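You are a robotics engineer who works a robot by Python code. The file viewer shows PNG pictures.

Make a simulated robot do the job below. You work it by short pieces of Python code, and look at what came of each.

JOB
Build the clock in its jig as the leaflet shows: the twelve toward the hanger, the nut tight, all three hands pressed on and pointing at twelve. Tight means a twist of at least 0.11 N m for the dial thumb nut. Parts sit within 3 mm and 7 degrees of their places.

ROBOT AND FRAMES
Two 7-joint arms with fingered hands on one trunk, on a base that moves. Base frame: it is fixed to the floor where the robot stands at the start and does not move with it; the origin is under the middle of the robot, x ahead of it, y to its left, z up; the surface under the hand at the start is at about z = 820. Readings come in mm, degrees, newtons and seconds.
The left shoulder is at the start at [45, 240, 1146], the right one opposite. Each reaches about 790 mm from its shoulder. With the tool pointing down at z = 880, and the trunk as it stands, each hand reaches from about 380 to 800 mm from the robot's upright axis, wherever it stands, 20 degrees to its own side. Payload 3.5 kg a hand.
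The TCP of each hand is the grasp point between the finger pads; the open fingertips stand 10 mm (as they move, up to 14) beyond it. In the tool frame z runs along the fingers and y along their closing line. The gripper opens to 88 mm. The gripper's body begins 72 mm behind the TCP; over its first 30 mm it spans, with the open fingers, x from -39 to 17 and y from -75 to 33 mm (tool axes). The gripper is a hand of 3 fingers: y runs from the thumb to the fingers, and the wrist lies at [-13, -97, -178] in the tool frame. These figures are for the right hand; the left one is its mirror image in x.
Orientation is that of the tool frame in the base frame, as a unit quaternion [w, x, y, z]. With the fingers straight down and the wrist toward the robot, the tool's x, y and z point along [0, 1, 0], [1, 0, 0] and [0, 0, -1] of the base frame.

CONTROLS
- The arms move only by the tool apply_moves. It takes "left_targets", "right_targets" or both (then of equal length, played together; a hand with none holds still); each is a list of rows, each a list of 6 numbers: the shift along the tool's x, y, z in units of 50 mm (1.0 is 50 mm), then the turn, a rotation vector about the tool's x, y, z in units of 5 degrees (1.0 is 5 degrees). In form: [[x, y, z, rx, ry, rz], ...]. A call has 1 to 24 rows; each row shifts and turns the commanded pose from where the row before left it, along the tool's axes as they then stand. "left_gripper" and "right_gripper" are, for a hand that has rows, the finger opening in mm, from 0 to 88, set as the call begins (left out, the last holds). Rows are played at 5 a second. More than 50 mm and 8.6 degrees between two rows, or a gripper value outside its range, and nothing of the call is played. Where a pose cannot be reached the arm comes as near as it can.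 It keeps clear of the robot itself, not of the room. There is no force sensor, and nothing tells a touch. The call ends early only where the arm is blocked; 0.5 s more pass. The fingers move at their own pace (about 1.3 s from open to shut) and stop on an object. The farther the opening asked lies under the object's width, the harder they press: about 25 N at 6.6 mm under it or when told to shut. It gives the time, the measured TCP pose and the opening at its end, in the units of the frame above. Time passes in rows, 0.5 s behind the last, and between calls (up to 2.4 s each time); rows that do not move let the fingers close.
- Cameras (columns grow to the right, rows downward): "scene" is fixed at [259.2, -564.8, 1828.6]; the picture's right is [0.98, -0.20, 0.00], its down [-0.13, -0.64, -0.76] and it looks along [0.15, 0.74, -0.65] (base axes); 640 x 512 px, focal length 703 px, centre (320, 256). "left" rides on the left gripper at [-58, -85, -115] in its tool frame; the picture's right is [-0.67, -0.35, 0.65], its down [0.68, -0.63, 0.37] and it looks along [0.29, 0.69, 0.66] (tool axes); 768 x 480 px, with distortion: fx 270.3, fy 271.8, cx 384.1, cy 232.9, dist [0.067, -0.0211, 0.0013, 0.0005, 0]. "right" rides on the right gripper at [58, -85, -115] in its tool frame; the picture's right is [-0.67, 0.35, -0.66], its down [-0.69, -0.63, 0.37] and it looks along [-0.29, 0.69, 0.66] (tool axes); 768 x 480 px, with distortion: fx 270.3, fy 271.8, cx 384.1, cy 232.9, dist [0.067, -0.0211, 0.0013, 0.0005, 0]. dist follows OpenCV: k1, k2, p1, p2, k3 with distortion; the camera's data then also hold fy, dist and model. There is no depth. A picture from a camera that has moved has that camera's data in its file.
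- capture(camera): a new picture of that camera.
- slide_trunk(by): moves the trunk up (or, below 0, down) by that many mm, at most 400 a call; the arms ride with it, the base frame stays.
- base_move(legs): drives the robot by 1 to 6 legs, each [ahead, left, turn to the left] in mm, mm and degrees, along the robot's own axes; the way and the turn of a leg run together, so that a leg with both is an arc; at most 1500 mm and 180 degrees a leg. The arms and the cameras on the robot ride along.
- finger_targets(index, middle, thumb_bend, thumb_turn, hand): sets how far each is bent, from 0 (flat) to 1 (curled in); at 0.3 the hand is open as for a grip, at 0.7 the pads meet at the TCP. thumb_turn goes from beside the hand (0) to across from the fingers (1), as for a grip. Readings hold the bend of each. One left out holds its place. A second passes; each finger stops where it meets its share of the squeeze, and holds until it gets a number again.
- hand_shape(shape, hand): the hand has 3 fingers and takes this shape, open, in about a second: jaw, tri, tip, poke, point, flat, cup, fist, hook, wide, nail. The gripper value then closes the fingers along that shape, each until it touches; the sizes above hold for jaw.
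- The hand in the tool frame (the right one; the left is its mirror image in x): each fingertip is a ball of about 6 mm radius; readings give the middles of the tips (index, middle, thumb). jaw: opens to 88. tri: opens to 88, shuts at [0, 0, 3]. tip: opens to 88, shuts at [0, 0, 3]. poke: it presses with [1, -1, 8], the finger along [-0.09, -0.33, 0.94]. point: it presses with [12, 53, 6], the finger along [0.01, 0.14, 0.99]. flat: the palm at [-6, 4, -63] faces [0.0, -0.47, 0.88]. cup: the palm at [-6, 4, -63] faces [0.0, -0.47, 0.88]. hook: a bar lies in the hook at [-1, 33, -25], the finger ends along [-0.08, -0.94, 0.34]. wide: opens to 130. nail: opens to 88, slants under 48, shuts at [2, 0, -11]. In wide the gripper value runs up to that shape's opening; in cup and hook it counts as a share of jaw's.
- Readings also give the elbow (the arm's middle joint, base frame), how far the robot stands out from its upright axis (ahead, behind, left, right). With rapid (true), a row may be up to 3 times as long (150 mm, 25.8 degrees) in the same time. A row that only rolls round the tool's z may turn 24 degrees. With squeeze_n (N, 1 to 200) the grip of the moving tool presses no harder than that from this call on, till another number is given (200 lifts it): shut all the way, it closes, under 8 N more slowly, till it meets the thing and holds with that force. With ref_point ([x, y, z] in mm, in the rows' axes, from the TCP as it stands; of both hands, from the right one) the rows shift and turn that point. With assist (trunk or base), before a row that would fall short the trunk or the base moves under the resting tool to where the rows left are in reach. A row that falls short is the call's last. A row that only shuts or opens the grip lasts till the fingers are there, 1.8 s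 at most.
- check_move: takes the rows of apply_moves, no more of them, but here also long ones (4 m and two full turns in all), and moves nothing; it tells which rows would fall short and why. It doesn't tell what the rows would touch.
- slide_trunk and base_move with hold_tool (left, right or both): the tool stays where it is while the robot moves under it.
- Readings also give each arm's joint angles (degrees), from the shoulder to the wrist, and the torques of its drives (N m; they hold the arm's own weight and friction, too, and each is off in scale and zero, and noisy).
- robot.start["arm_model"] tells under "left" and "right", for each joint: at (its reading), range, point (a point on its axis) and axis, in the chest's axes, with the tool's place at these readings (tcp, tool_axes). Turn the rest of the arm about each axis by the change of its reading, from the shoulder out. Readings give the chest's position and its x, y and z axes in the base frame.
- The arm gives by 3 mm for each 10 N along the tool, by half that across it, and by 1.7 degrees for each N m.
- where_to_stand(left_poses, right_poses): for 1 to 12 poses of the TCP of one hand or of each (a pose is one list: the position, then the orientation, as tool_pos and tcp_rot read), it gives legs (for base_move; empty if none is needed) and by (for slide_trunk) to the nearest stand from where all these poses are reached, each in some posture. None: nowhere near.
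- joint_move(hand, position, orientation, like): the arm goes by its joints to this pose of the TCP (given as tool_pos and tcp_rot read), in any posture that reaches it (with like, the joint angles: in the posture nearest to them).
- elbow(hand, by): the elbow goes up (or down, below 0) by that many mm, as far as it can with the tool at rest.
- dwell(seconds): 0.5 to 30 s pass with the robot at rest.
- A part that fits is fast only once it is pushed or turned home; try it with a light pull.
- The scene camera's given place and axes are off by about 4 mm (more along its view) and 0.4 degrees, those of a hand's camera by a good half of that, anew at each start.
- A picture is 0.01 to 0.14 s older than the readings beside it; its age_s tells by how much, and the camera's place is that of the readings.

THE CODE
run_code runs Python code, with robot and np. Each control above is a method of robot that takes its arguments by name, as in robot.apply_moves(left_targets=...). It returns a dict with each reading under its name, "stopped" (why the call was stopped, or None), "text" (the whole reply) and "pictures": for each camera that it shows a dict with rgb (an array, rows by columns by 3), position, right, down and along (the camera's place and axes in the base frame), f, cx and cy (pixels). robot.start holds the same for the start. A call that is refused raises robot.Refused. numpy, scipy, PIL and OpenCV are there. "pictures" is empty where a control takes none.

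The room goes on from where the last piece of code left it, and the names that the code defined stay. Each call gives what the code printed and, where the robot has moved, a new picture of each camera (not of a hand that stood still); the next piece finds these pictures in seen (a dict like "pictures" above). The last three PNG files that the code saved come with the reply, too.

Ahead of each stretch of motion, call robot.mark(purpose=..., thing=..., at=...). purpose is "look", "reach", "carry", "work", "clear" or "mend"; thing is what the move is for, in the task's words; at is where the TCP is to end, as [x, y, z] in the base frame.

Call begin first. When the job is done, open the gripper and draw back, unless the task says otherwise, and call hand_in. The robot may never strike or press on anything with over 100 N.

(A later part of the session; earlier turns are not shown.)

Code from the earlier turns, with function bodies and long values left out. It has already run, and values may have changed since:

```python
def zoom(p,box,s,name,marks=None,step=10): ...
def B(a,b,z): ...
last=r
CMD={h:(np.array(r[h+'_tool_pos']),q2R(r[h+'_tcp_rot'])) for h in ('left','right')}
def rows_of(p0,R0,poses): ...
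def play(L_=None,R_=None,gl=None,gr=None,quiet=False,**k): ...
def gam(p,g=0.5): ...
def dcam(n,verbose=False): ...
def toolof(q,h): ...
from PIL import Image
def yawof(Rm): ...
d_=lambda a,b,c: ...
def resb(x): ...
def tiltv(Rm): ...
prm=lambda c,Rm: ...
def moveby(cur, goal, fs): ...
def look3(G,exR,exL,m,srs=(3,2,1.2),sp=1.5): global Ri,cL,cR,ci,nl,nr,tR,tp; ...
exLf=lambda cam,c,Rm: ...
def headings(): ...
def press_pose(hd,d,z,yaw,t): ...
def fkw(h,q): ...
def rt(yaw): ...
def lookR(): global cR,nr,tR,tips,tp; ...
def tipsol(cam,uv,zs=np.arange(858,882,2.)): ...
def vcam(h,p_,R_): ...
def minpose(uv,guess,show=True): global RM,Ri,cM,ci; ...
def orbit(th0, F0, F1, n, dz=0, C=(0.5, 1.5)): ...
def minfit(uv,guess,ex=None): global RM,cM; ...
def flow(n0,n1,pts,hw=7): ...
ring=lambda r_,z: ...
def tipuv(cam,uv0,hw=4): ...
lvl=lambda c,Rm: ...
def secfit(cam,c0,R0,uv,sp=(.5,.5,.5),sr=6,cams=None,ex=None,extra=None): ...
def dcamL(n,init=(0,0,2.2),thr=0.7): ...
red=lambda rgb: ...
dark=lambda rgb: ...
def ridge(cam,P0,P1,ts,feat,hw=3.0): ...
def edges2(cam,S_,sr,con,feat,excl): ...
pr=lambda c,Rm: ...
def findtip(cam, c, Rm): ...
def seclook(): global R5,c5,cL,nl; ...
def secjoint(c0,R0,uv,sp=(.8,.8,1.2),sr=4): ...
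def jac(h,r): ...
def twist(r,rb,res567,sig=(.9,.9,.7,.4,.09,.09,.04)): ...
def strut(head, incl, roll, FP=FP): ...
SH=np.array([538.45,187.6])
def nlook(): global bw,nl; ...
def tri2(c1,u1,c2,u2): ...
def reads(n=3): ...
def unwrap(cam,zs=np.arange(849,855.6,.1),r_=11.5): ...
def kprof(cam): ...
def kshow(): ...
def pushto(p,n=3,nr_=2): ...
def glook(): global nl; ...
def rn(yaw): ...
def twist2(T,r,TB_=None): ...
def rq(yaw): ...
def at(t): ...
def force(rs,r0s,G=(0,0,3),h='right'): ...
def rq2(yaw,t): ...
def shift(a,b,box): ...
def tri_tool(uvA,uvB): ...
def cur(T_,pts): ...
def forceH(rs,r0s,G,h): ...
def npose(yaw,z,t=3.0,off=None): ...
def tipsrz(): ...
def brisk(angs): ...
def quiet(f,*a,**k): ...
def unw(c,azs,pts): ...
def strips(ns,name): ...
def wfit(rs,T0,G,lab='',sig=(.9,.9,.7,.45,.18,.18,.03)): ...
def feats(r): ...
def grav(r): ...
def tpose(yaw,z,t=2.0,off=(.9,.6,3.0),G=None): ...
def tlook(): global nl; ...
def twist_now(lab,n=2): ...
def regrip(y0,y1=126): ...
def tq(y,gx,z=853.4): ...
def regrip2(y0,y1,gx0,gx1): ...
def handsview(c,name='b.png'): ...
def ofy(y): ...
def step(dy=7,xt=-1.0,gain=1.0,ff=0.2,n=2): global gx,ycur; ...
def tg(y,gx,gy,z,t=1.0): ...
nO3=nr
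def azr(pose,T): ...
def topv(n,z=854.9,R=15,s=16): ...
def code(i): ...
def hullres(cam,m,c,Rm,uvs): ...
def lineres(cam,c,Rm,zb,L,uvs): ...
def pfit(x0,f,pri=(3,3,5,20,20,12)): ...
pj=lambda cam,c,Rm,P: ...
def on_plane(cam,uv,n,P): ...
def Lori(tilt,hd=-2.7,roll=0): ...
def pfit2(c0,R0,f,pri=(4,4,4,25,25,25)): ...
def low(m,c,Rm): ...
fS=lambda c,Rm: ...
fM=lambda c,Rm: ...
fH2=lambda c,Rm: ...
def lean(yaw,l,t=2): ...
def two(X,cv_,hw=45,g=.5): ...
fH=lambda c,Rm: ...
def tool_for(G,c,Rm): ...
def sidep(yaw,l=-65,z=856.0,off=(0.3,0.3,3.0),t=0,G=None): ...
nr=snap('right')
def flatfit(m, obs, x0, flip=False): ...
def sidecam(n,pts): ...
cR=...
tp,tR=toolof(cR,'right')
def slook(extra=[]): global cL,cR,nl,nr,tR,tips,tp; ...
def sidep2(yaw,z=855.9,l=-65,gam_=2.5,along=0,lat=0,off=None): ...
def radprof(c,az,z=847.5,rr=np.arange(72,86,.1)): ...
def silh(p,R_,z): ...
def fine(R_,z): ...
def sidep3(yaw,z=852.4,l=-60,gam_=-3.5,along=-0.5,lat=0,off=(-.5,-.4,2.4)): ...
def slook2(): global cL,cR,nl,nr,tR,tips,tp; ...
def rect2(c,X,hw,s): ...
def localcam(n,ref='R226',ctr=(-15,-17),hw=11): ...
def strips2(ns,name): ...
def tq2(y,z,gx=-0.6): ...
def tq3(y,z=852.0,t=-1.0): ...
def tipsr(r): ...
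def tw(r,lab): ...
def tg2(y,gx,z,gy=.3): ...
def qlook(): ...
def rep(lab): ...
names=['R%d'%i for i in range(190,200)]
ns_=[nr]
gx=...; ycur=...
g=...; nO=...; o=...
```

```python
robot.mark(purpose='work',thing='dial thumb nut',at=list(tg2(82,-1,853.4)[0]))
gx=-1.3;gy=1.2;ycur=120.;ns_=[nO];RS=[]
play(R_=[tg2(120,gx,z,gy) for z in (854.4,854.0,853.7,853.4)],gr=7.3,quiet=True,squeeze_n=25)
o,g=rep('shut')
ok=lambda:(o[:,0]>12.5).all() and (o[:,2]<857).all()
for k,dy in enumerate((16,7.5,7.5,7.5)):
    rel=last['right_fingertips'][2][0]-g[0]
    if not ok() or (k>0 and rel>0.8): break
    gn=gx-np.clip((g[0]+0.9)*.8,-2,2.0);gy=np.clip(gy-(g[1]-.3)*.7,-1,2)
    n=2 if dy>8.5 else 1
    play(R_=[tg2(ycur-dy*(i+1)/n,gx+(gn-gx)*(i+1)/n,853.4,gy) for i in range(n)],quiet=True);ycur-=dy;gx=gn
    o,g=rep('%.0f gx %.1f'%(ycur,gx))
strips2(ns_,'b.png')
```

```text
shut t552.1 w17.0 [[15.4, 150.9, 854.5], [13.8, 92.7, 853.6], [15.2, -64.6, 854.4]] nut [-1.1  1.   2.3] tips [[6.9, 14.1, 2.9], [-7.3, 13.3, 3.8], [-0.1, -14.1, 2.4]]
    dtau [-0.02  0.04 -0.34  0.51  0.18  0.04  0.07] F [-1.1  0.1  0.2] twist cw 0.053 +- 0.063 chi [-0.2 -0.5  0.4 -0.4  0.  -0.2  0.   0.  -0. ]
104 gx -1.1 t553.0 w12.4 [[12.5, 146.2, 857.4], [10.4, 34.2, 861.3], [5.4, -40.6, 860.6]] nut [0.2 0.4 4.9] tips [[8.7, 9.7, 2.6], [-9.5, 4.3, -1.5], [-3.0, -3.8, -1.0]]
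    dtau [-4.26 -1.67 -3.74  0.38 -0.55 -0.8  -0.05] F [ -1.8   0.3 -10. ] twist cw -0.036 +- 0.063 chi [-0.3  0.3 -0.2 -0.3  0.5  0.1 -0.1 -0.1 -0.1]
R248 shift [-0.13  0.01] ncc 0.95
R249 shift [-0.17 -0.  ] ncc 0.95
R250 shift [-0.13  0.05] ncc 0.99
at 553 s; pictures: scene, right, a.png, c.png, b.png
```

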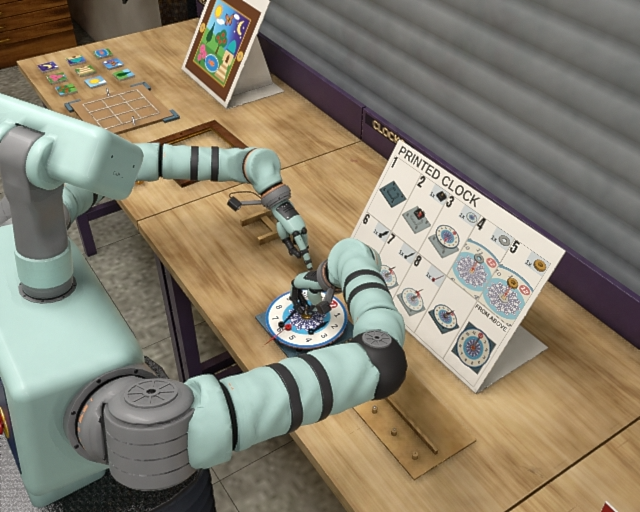

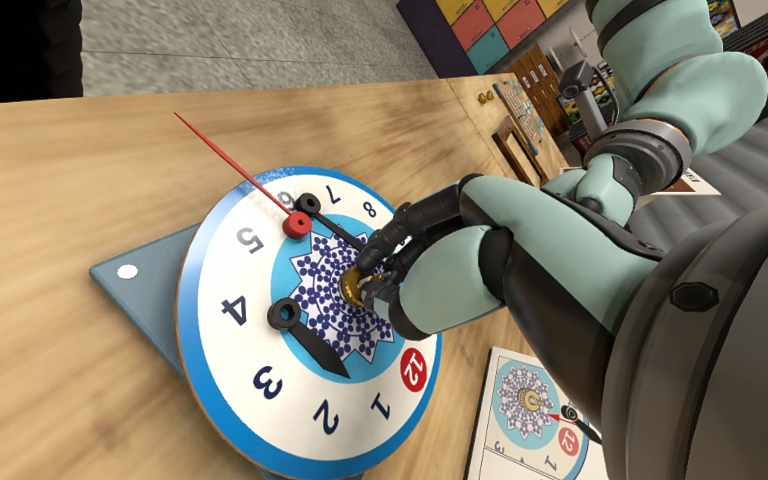

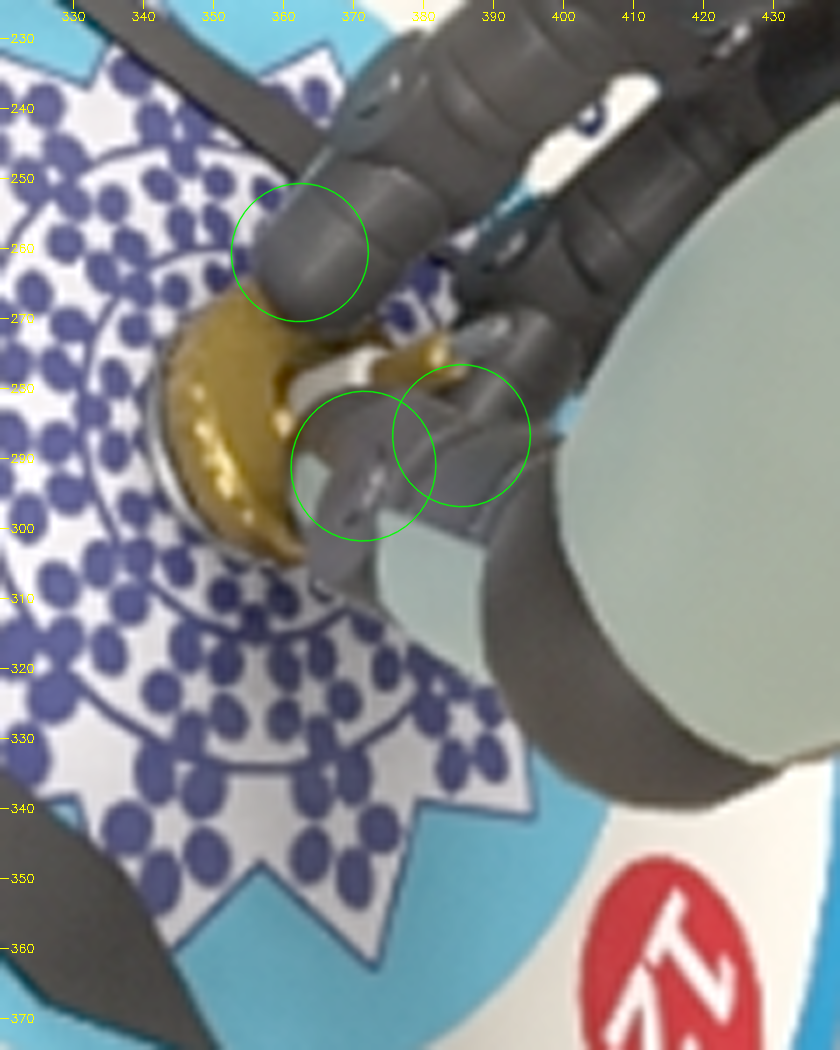

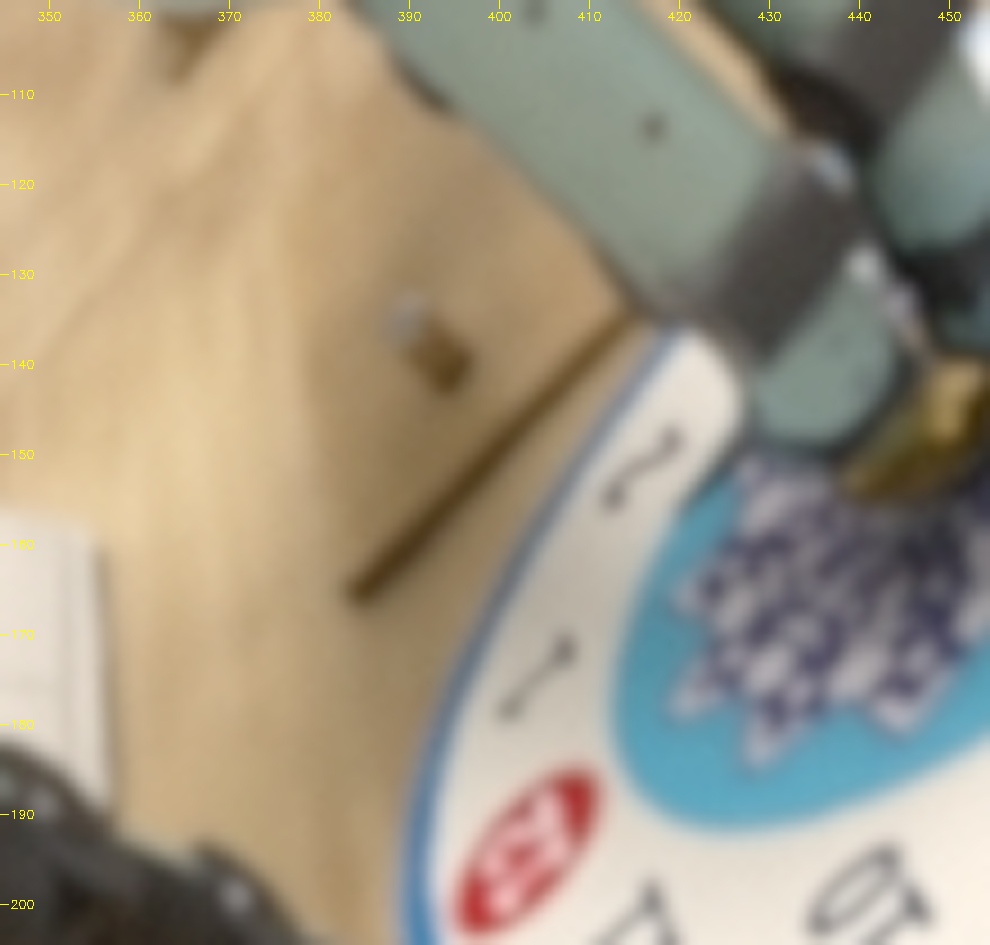

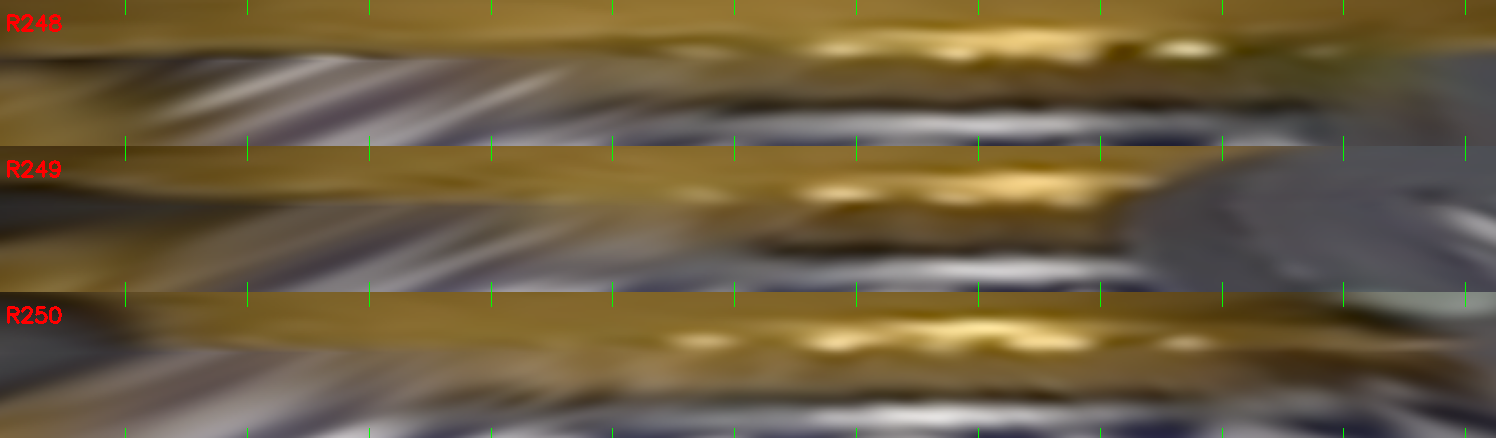

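```python
robot.mark(purpose='work',thing='dial thumb nut',at=list(tg2(105,-.7,855)[0]))
play(R_=[tg2(104,-1,z) for z in (856,858,858.5,858.5,857.5,856)]+[tg2(105,-1.0,855.0)],gr=28,quiet=True)
o,g=qlook();tw(last,'open');print(o.round(1),g);nO=nr
if (o[:,0]>18).all() and abs(g[0]+1)<1.6 and abs(g[1]-.3)<1.6:
    gx=-1.0-(g[0]+.9)*.8;gy=.3-(g[1]-.3)*.8;ycur=105.;ns_=[nO];RS=[last]
    play(R_=[tg2(105,gx,z,gy) for z in (854.4,854.0,853.7,853.4)],gr=7.8,quiet=True,squeeze_n=25)
    o,g=rep('shut')
    for k,dy in enumerate((8,8,8,7.5,7.5)):
        rel=last['right_fingertips'][2][0]-g[0]
        if not ok() or (k>1 and rel>0.8): break
        gn=gx-np.clip((g[0]+1.1)*.9,-2,2.0)
        play(R_=[tg2(ycur-dy,gn,853.4,gy)],quiet=True);ycur-=dy;gx=gn
        o,g=rep('%.0f gx %.1f'%(ycur,gx))
    strips2(ns_,'b.png')
```

```text
open w26.7 [[22.2, 125.0, 856.8], [21.0, 90.0, 857.4], [19.8, -80.0, 856.8]] dtau [ 0.24 -0.1  -0.01  0.02  0.05 -0.02 -0.02] F [-0.1 -0.1  0.3] twist cw -0.040 +- 0.062 chi [-0.1  0.1  0.1  0.1 -0.1  0.   0.  -0.   0. ]
[[ 22.4 122.8 855.1]
 [ 21.6  88.4 855.6]
 [ 19.3 -78.1 854.9]] [-0.7  -0.84  3.17]
shut t556.4 w14.5 [[14.6, 142.2, 854.4], [14.6, 80.5, 853.6], [14.8, -78.6, 855.4]] nut [-1.3  1.   2.3] tips [[7.4, 12.8, 2.9], [-7.5, 14.2, 3.7], [-0.2, -13.7, 1.4]]
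    dtau [-1.06 -0.58  0.09 -0.03  0.06  0.2  -0.02] F [ 0.4  1.9 -1.7] twist cw -0.003 +- 0.062 chi [ 0.7 -0.3 -0.4  0.3 -0.4 -0.   0.1  0.1  0.1]
97 gx -1.0 t557.1 w11.3 [[11.7, 146.9, 855.1], [7.8, 24.7, 856.8], [8.4, -67.7, 859.0]] nut [-1.1  4.7  3.3] tips [[7.9, 12.2, 2.9], [-8.5, 7.1, 1.2], [-3.3, -3.4, -0.9]]
    dtau [-2.41 -4.79  0.13  1.16  0.59  1.53 -0.12] F [ 1.2 13.4 -7.9] twist cw -0.138 +- 0.060 chi [ 1.3 -1.4  0.2  0.5 -1.4 -0.7  0.3  0.2  0.3]
R251 shift [-0.13  0.03] ncc 0.99
R252 shift [-0.16  0.03] ncc 0.99
R253 shift [-0.13  0.02] ncc 0.99
at 557 s; pictures: scene, right, a.png, c.png, b.png
```

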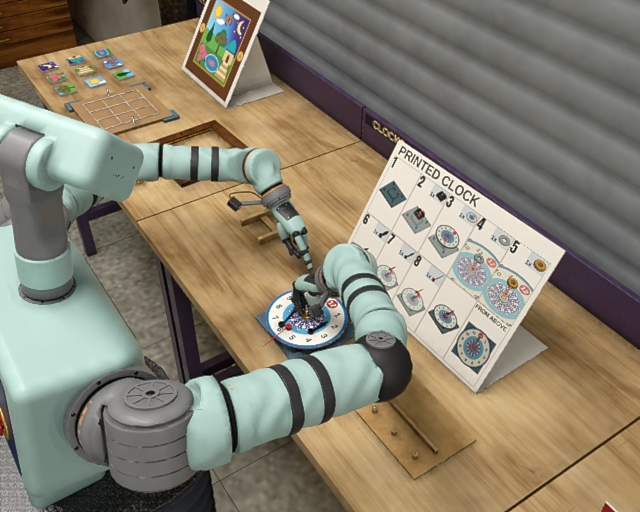

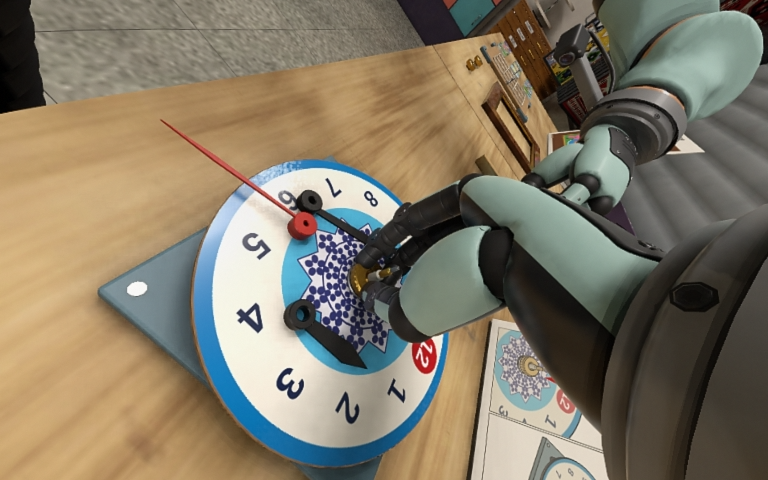

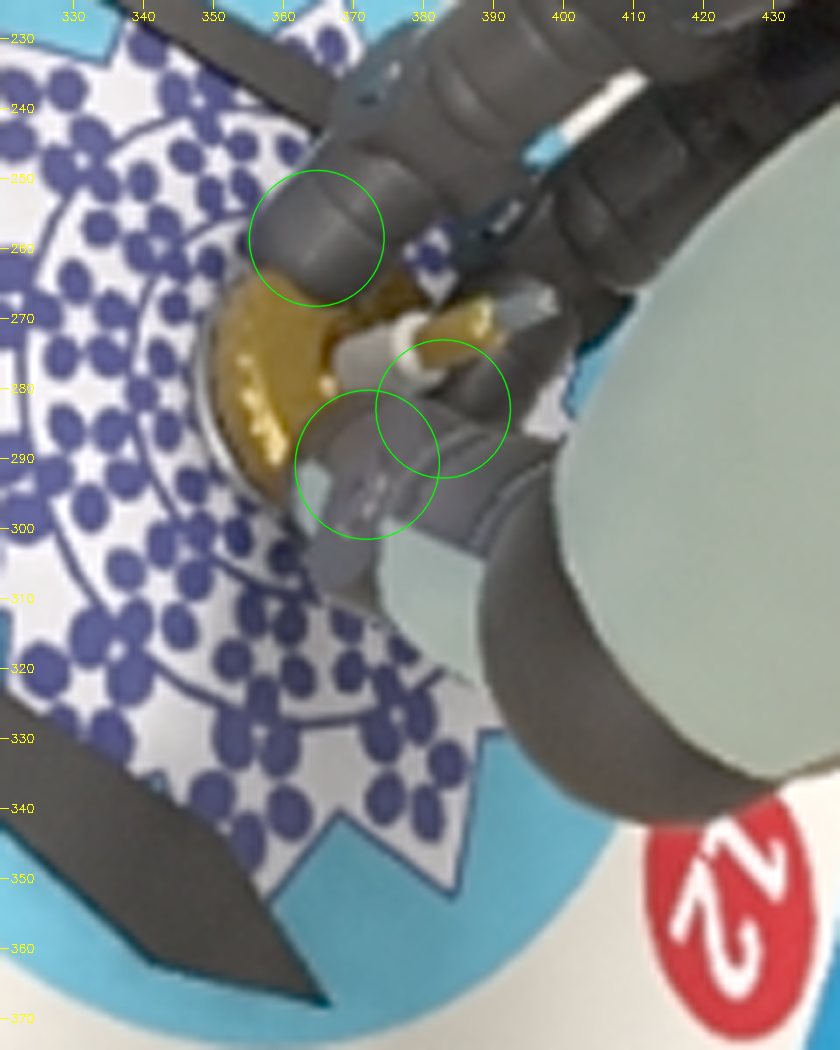

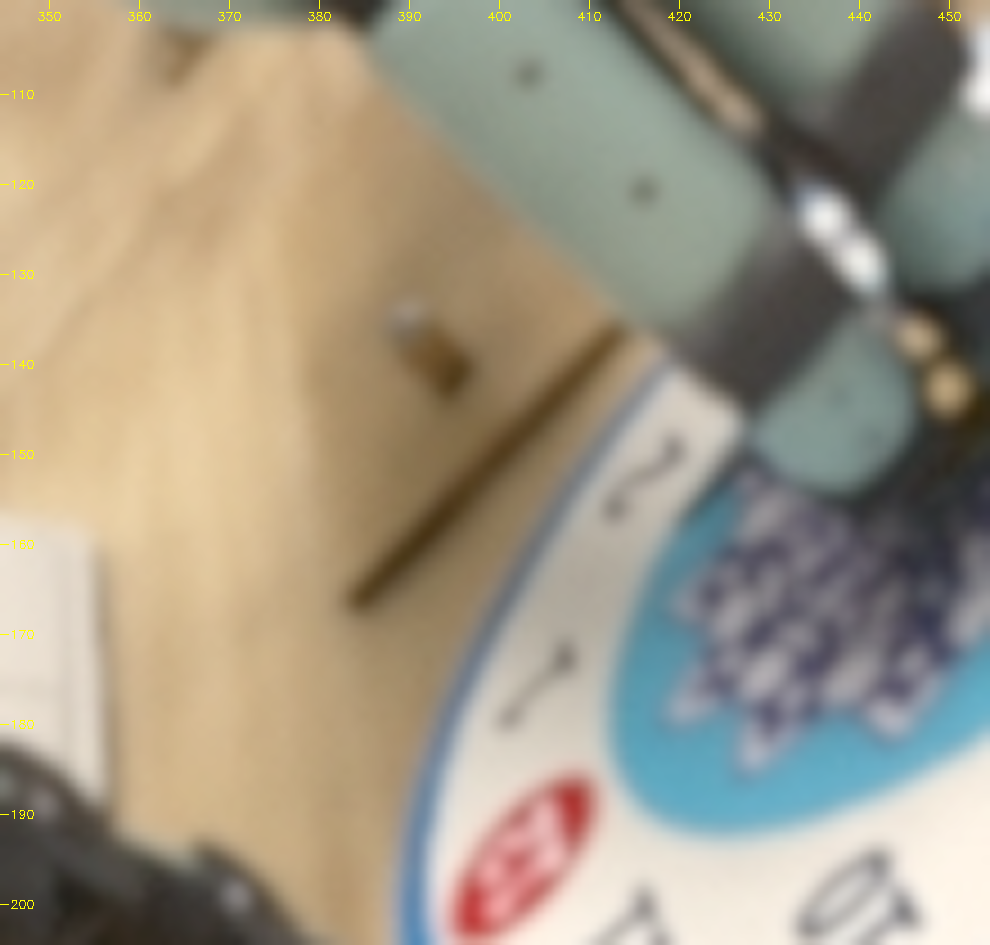

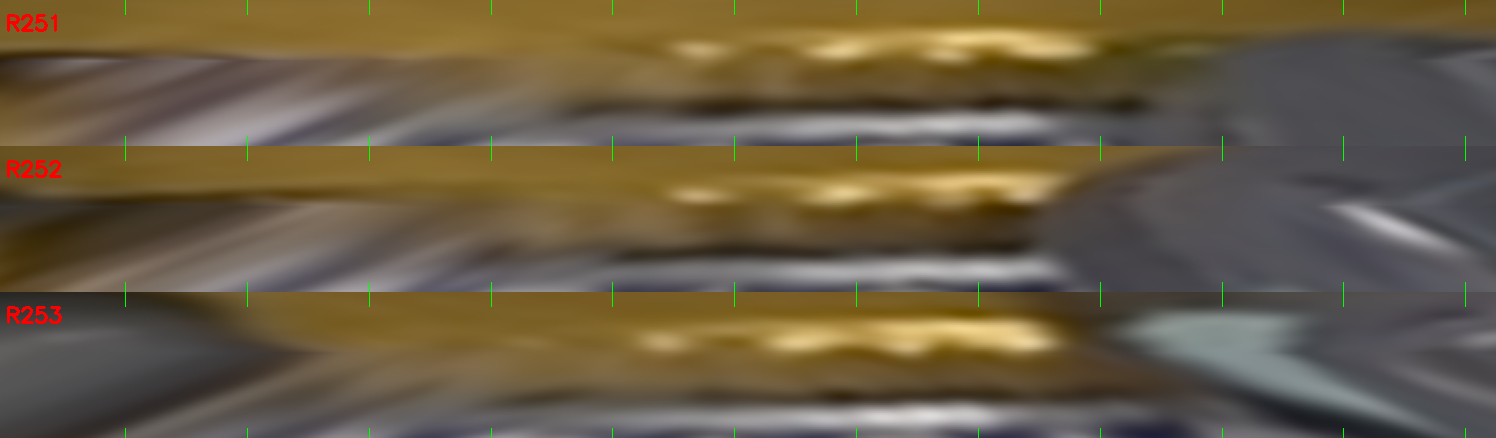

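```python
def tg3(y,gx,z,gy=.3,t=3.5):
    p_,R_=tg(y,gx,gy,z,t);return p_+d_(-1.3,-0.6,0),R_
robot.mark(purpose='mend',thing='dial thumb nut',at=list(tg3(105,-1,854.6)[0]))
play(R_=[tg3(y,-1,z,.6,t) for y,z,t in ((97,856,1),(98,858,1.5),(100,858.5,2),(102,858.5,3),(104,857.5,3.5),(105,856,3.5),(105,854.6,3.5))],gr=28,quiet=True)
o,g=qlook();tw(last,'open');print(o.round(1),g);nO=nr
if (o[:,0]>18).all() and abs(g[0]+1)<1.8 and abs(g[1]-.3)<1.8:
    robot.mark(purpose='work',thing='dial thumb nut',at=list(tg3(66,-1,852.8)[0]))
    gx=-1.0-(g[0]+.9)*.6;gy=.6-(g[1]+.2)*.6;ycur=105.;ns_=[nO];RS=[last]
    play(R_=[tg3(105,gx,z,gy) for z in (854.0,853.5,853.1,852.8)],gr=7.8,quiet=True,squeeze_n=25)
    o,g=rep('shut')
    for k,dy in enumerate((8,8,8,7.5,7.5)):
        rel=last['right_fingertips'][2][0]-g[0]
        if not ok() or (k>1 and rel>0.8): break
        gn=gx-np.clip((g[0]+1.2)*.9,-2,2.0)
        play(R_=[tg3(ycur-dy,gn,852.8,gy)],quiet=True);ycur-=dy;gx=gn
        o,g=rep('%.0f gx %.1f'%(ycur,gx))
    strips2(ns_,'b.png')
```

```text
open w28.1 [[21.4, 126.0, 858.8], [21.0, 88.0, 858.8], [20.9, -79.0, 855.5]] dtau [-0.96  0.21 -0.69  0.05 -0.02  0.04 -0.02] F [ 0.   0.7 -1.8] twist cw 0.002 +- 0.065 chi [ 0.3 -0.7  0.3 -0.1 -0.3 -0.3  0.1  0.1  0.1]
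[[ 21.6 123.9 857.1]
 [ 21.6  86.1 857.2]
 [ 20.4 -77.5 853.9]] [-0.24 -0.48  4.03]
shut t560.6 w12.8 [[14.1, 138.7, 855.5], [14.5, 81.5, 855.3], [14.4, -72.8, 854.7]] nut [-0.9 -0.   3.1] tips [[6.8, 11.8, 3.1], [-6.8, 13.2, 3.4], [-1.4, -14.4, 2.3]]
    dtau [-1.23 -1.13 -0.73 -0.27  0.02 -0.15  0.04] F [-0.6  0.6 -2.6] twist cw 0.053 +- 0.065 chi [ 0.1  0.6 -0.2  0.8 -0.4  0.3  0.  -0.   0.1]
97 gx -1.6 t561.3 w11.9 [[16.0, 131.8, 855.9], [15.3, 72.1, 854.7], [14.3, -77.0, 855.2]] nut [-1.1 -0.2  3.1] tips [[7.8, 13.2, 2.8], [-7.8, 13.6, 4.1], [-2.3, -14.4, 1.8]]
    dtau [-1.42 -0.47 -0.69  0.5   0.1   0.15  0.08] F [-0.7  1.8 -2.6] twist cw 0.098 +- 0.066 chi [ 0.5 -0.7  0.1 -0.4 -0.1 -0.4  0.1  0.1  0. ]
89 gx -1.7 t562.0 w13.6 [[14.7, 117.3, 855.0], [14.1, 54.3, 855.3], [14.1, -78.1, 855.0]] nut [1.  0.1 2.9] tips [[7.9, 13.1, 3.6], [-7.1, 11.6, 3.2], [-2.0, -13.7, 1.9]]
    dtau [-1.66 -0.99 -1.7   1.28  0.33 -0.27  0.18] F [-3.4 -0.  -2.6] twist cw 0.135 +- 0.067 chi [-0.2 -0.4  0.5 -0.3  0.1 -0.3  0.   0.  -0. ]
81 gx -3.7 t562.8 w9.0 [[7.2, 96.3, 853.1], [14.5, -2.0, 855.7], [15.5, -64.4, 855.1]] nut [5.9 3.9 1.9] tips [[7.8, 10.7, 4.1], [-8.5, 5.9, 0.9], [-3.0, -8.7, 0.7]]
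    dtau [ -4.63 -10.98  -0.32   8.3    2.3    0.41   0.31] F [-16.6   9.6  -4.9] twist cw -0.292 +- 0.068 chi [ 0.8 -0.1 -0.3  0.9 -1.6 -0.1  0.2  0.   0.2]
R254 shift [-0.13  0.02] ncc 0.99
R255 shift [-0.15  0.01] ncc 0.99
R256 shift [-0.09  0.03] ncc 0.99
R257 shift [-0.07  0.04] ncc 0.99
R258 shift [-0.06  0.02] ncc 0.99
at 563 s; pictures: scene, right, a.png, c.png, b.png
```

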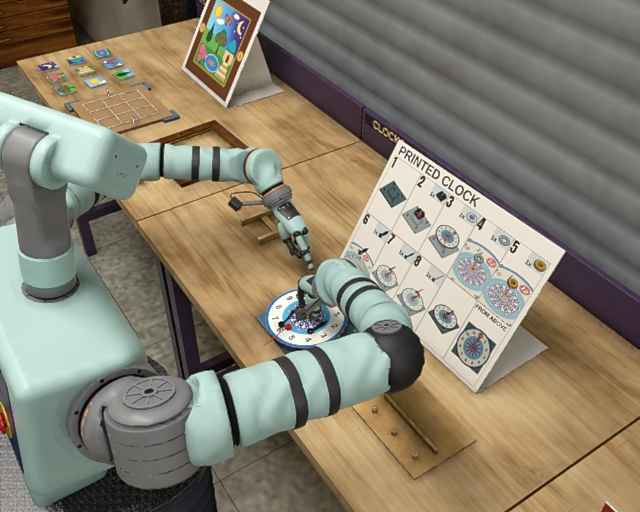

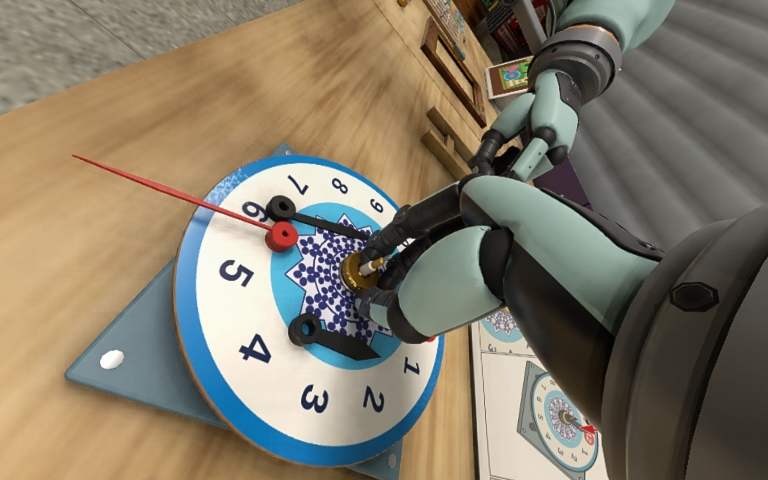

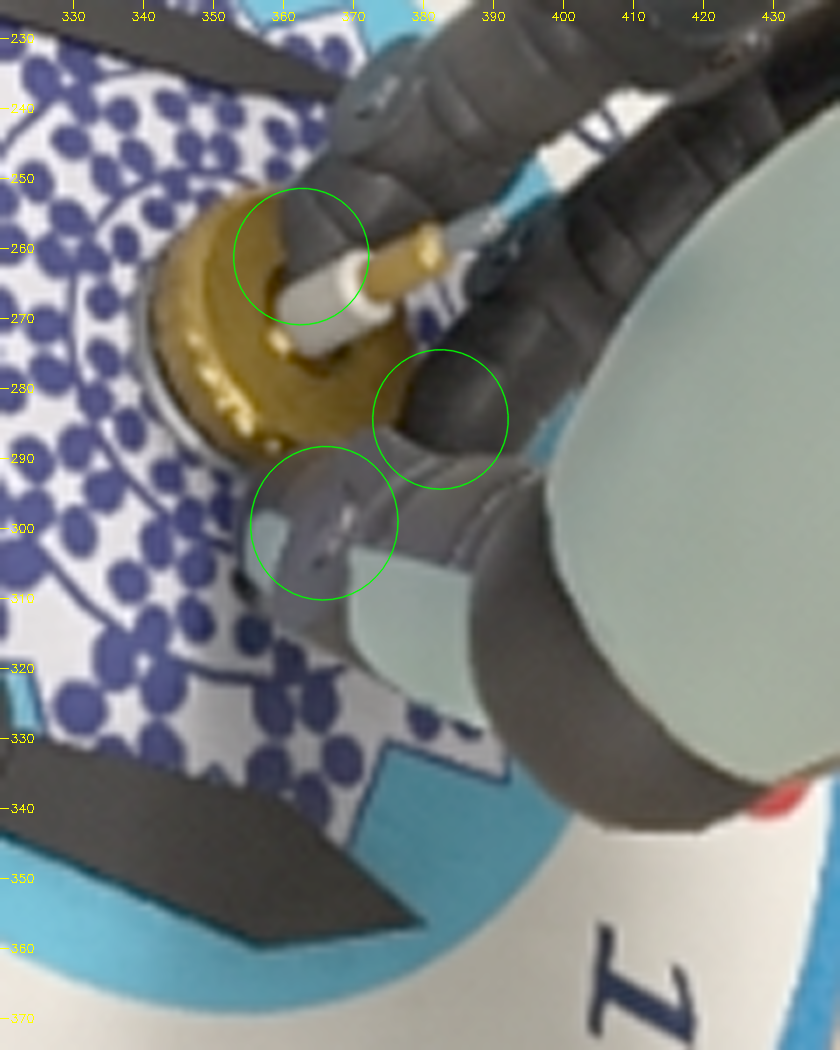

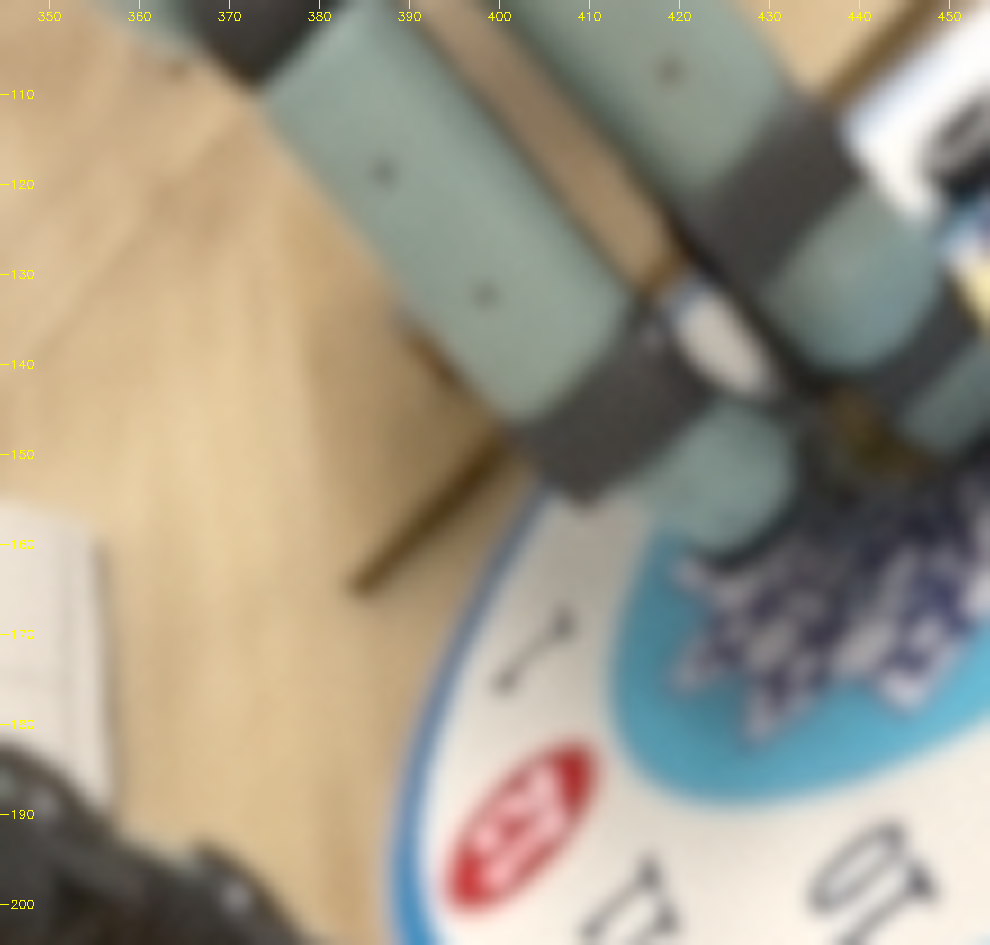

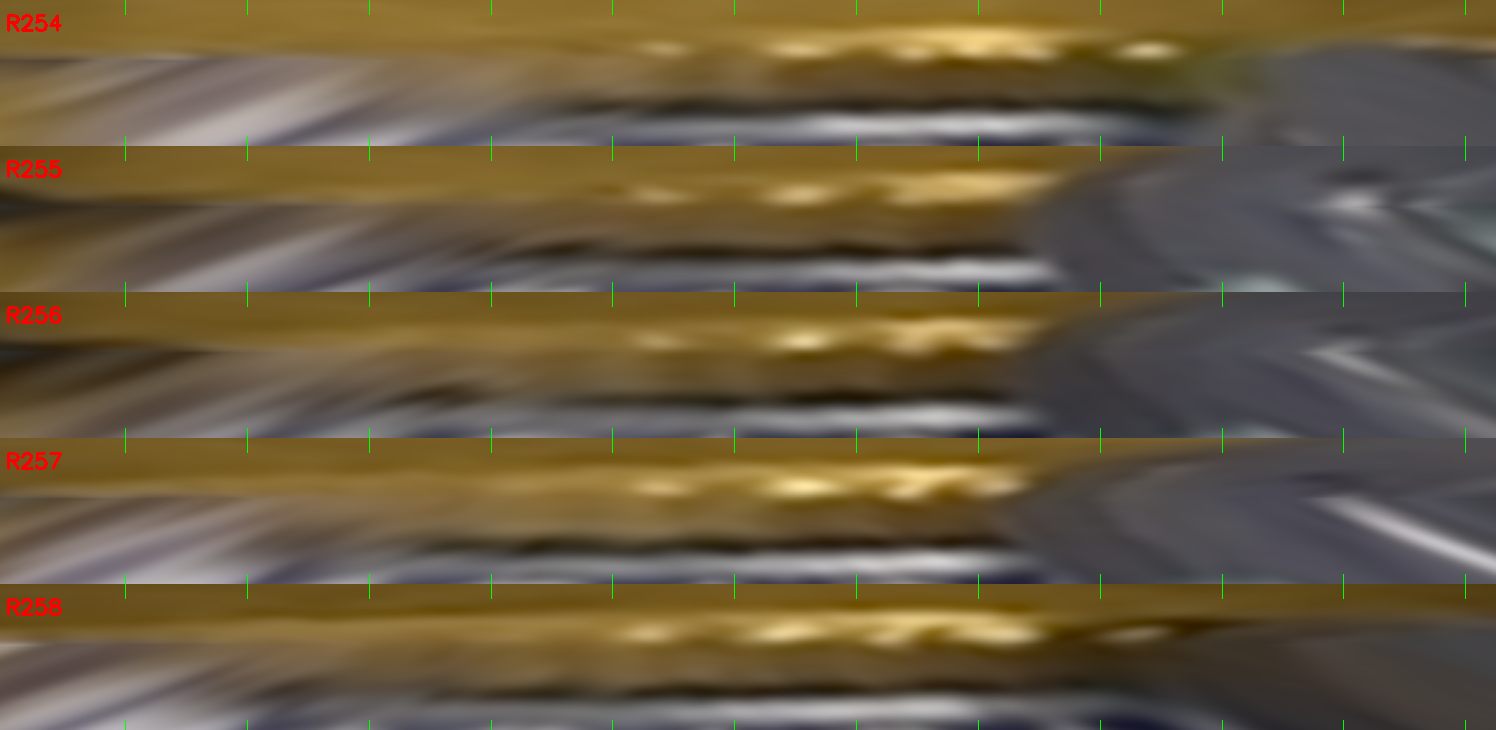

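```python
robot.mark(purpose='clear',thing='dial thumb nut',at=list(tg3(81,0,864)[0]))
play(R_=[tg3(81,-1.5,853.4,1.0),tg3(81,0,854,1.5),tg3(81,0,856,1),tg3(81,0,860,.5),tg3(81,0,866,.3)],gr=30,quiet=True)
o,g=qlook();tw(last,'open');print(o.round(1),g,last['right_fingertips']);_=dcam(nr)
strips2(['R254','R257',nr],'b.png')
Image.fromarray(zoom(gam(cR,.7),(60,130,460,470),3,None)).save('a.png')
```

```text
open w29.9 [[22.3, 99.0, 869.1], [22.7, 63.0, 869.5], [21.7, -99.0, 866.5]] dtau [-0.86 -0.06  0.21 -0.12  0.11  0.01 -0.04] F [ 0.1  0.5 -0.6] twist cw -0.047 +- 0.068 chi [ 0.8 -0.2 -0.4  0.4 -0.7 -0.   0.1  0.   0.1]
[[ 22.1  96.2 869.5]
 [ 23.2  60.1 869.9]
 [ 21.5 -96.3 866.6]] [ 1.24 -1.87 16.25] [[7.0, 20.4, 3.0], [-7.1, 20.8, 2.7], [0.1, -22.5, 3.0]]
R259 dial seen at [538.31 186.88 848.43] twelve 0.71 tilt [0.34 0.07] n 10 rms 0.18
R254 shift [-0.13  0.02] ncc 0.99
R257 shift [-0.07  0.04] ncc 0.99
R259 shift [-0.06  0.02] ncc 0.99
at 564 s; pictures: scene, right, c.png, b.png, a.png
```

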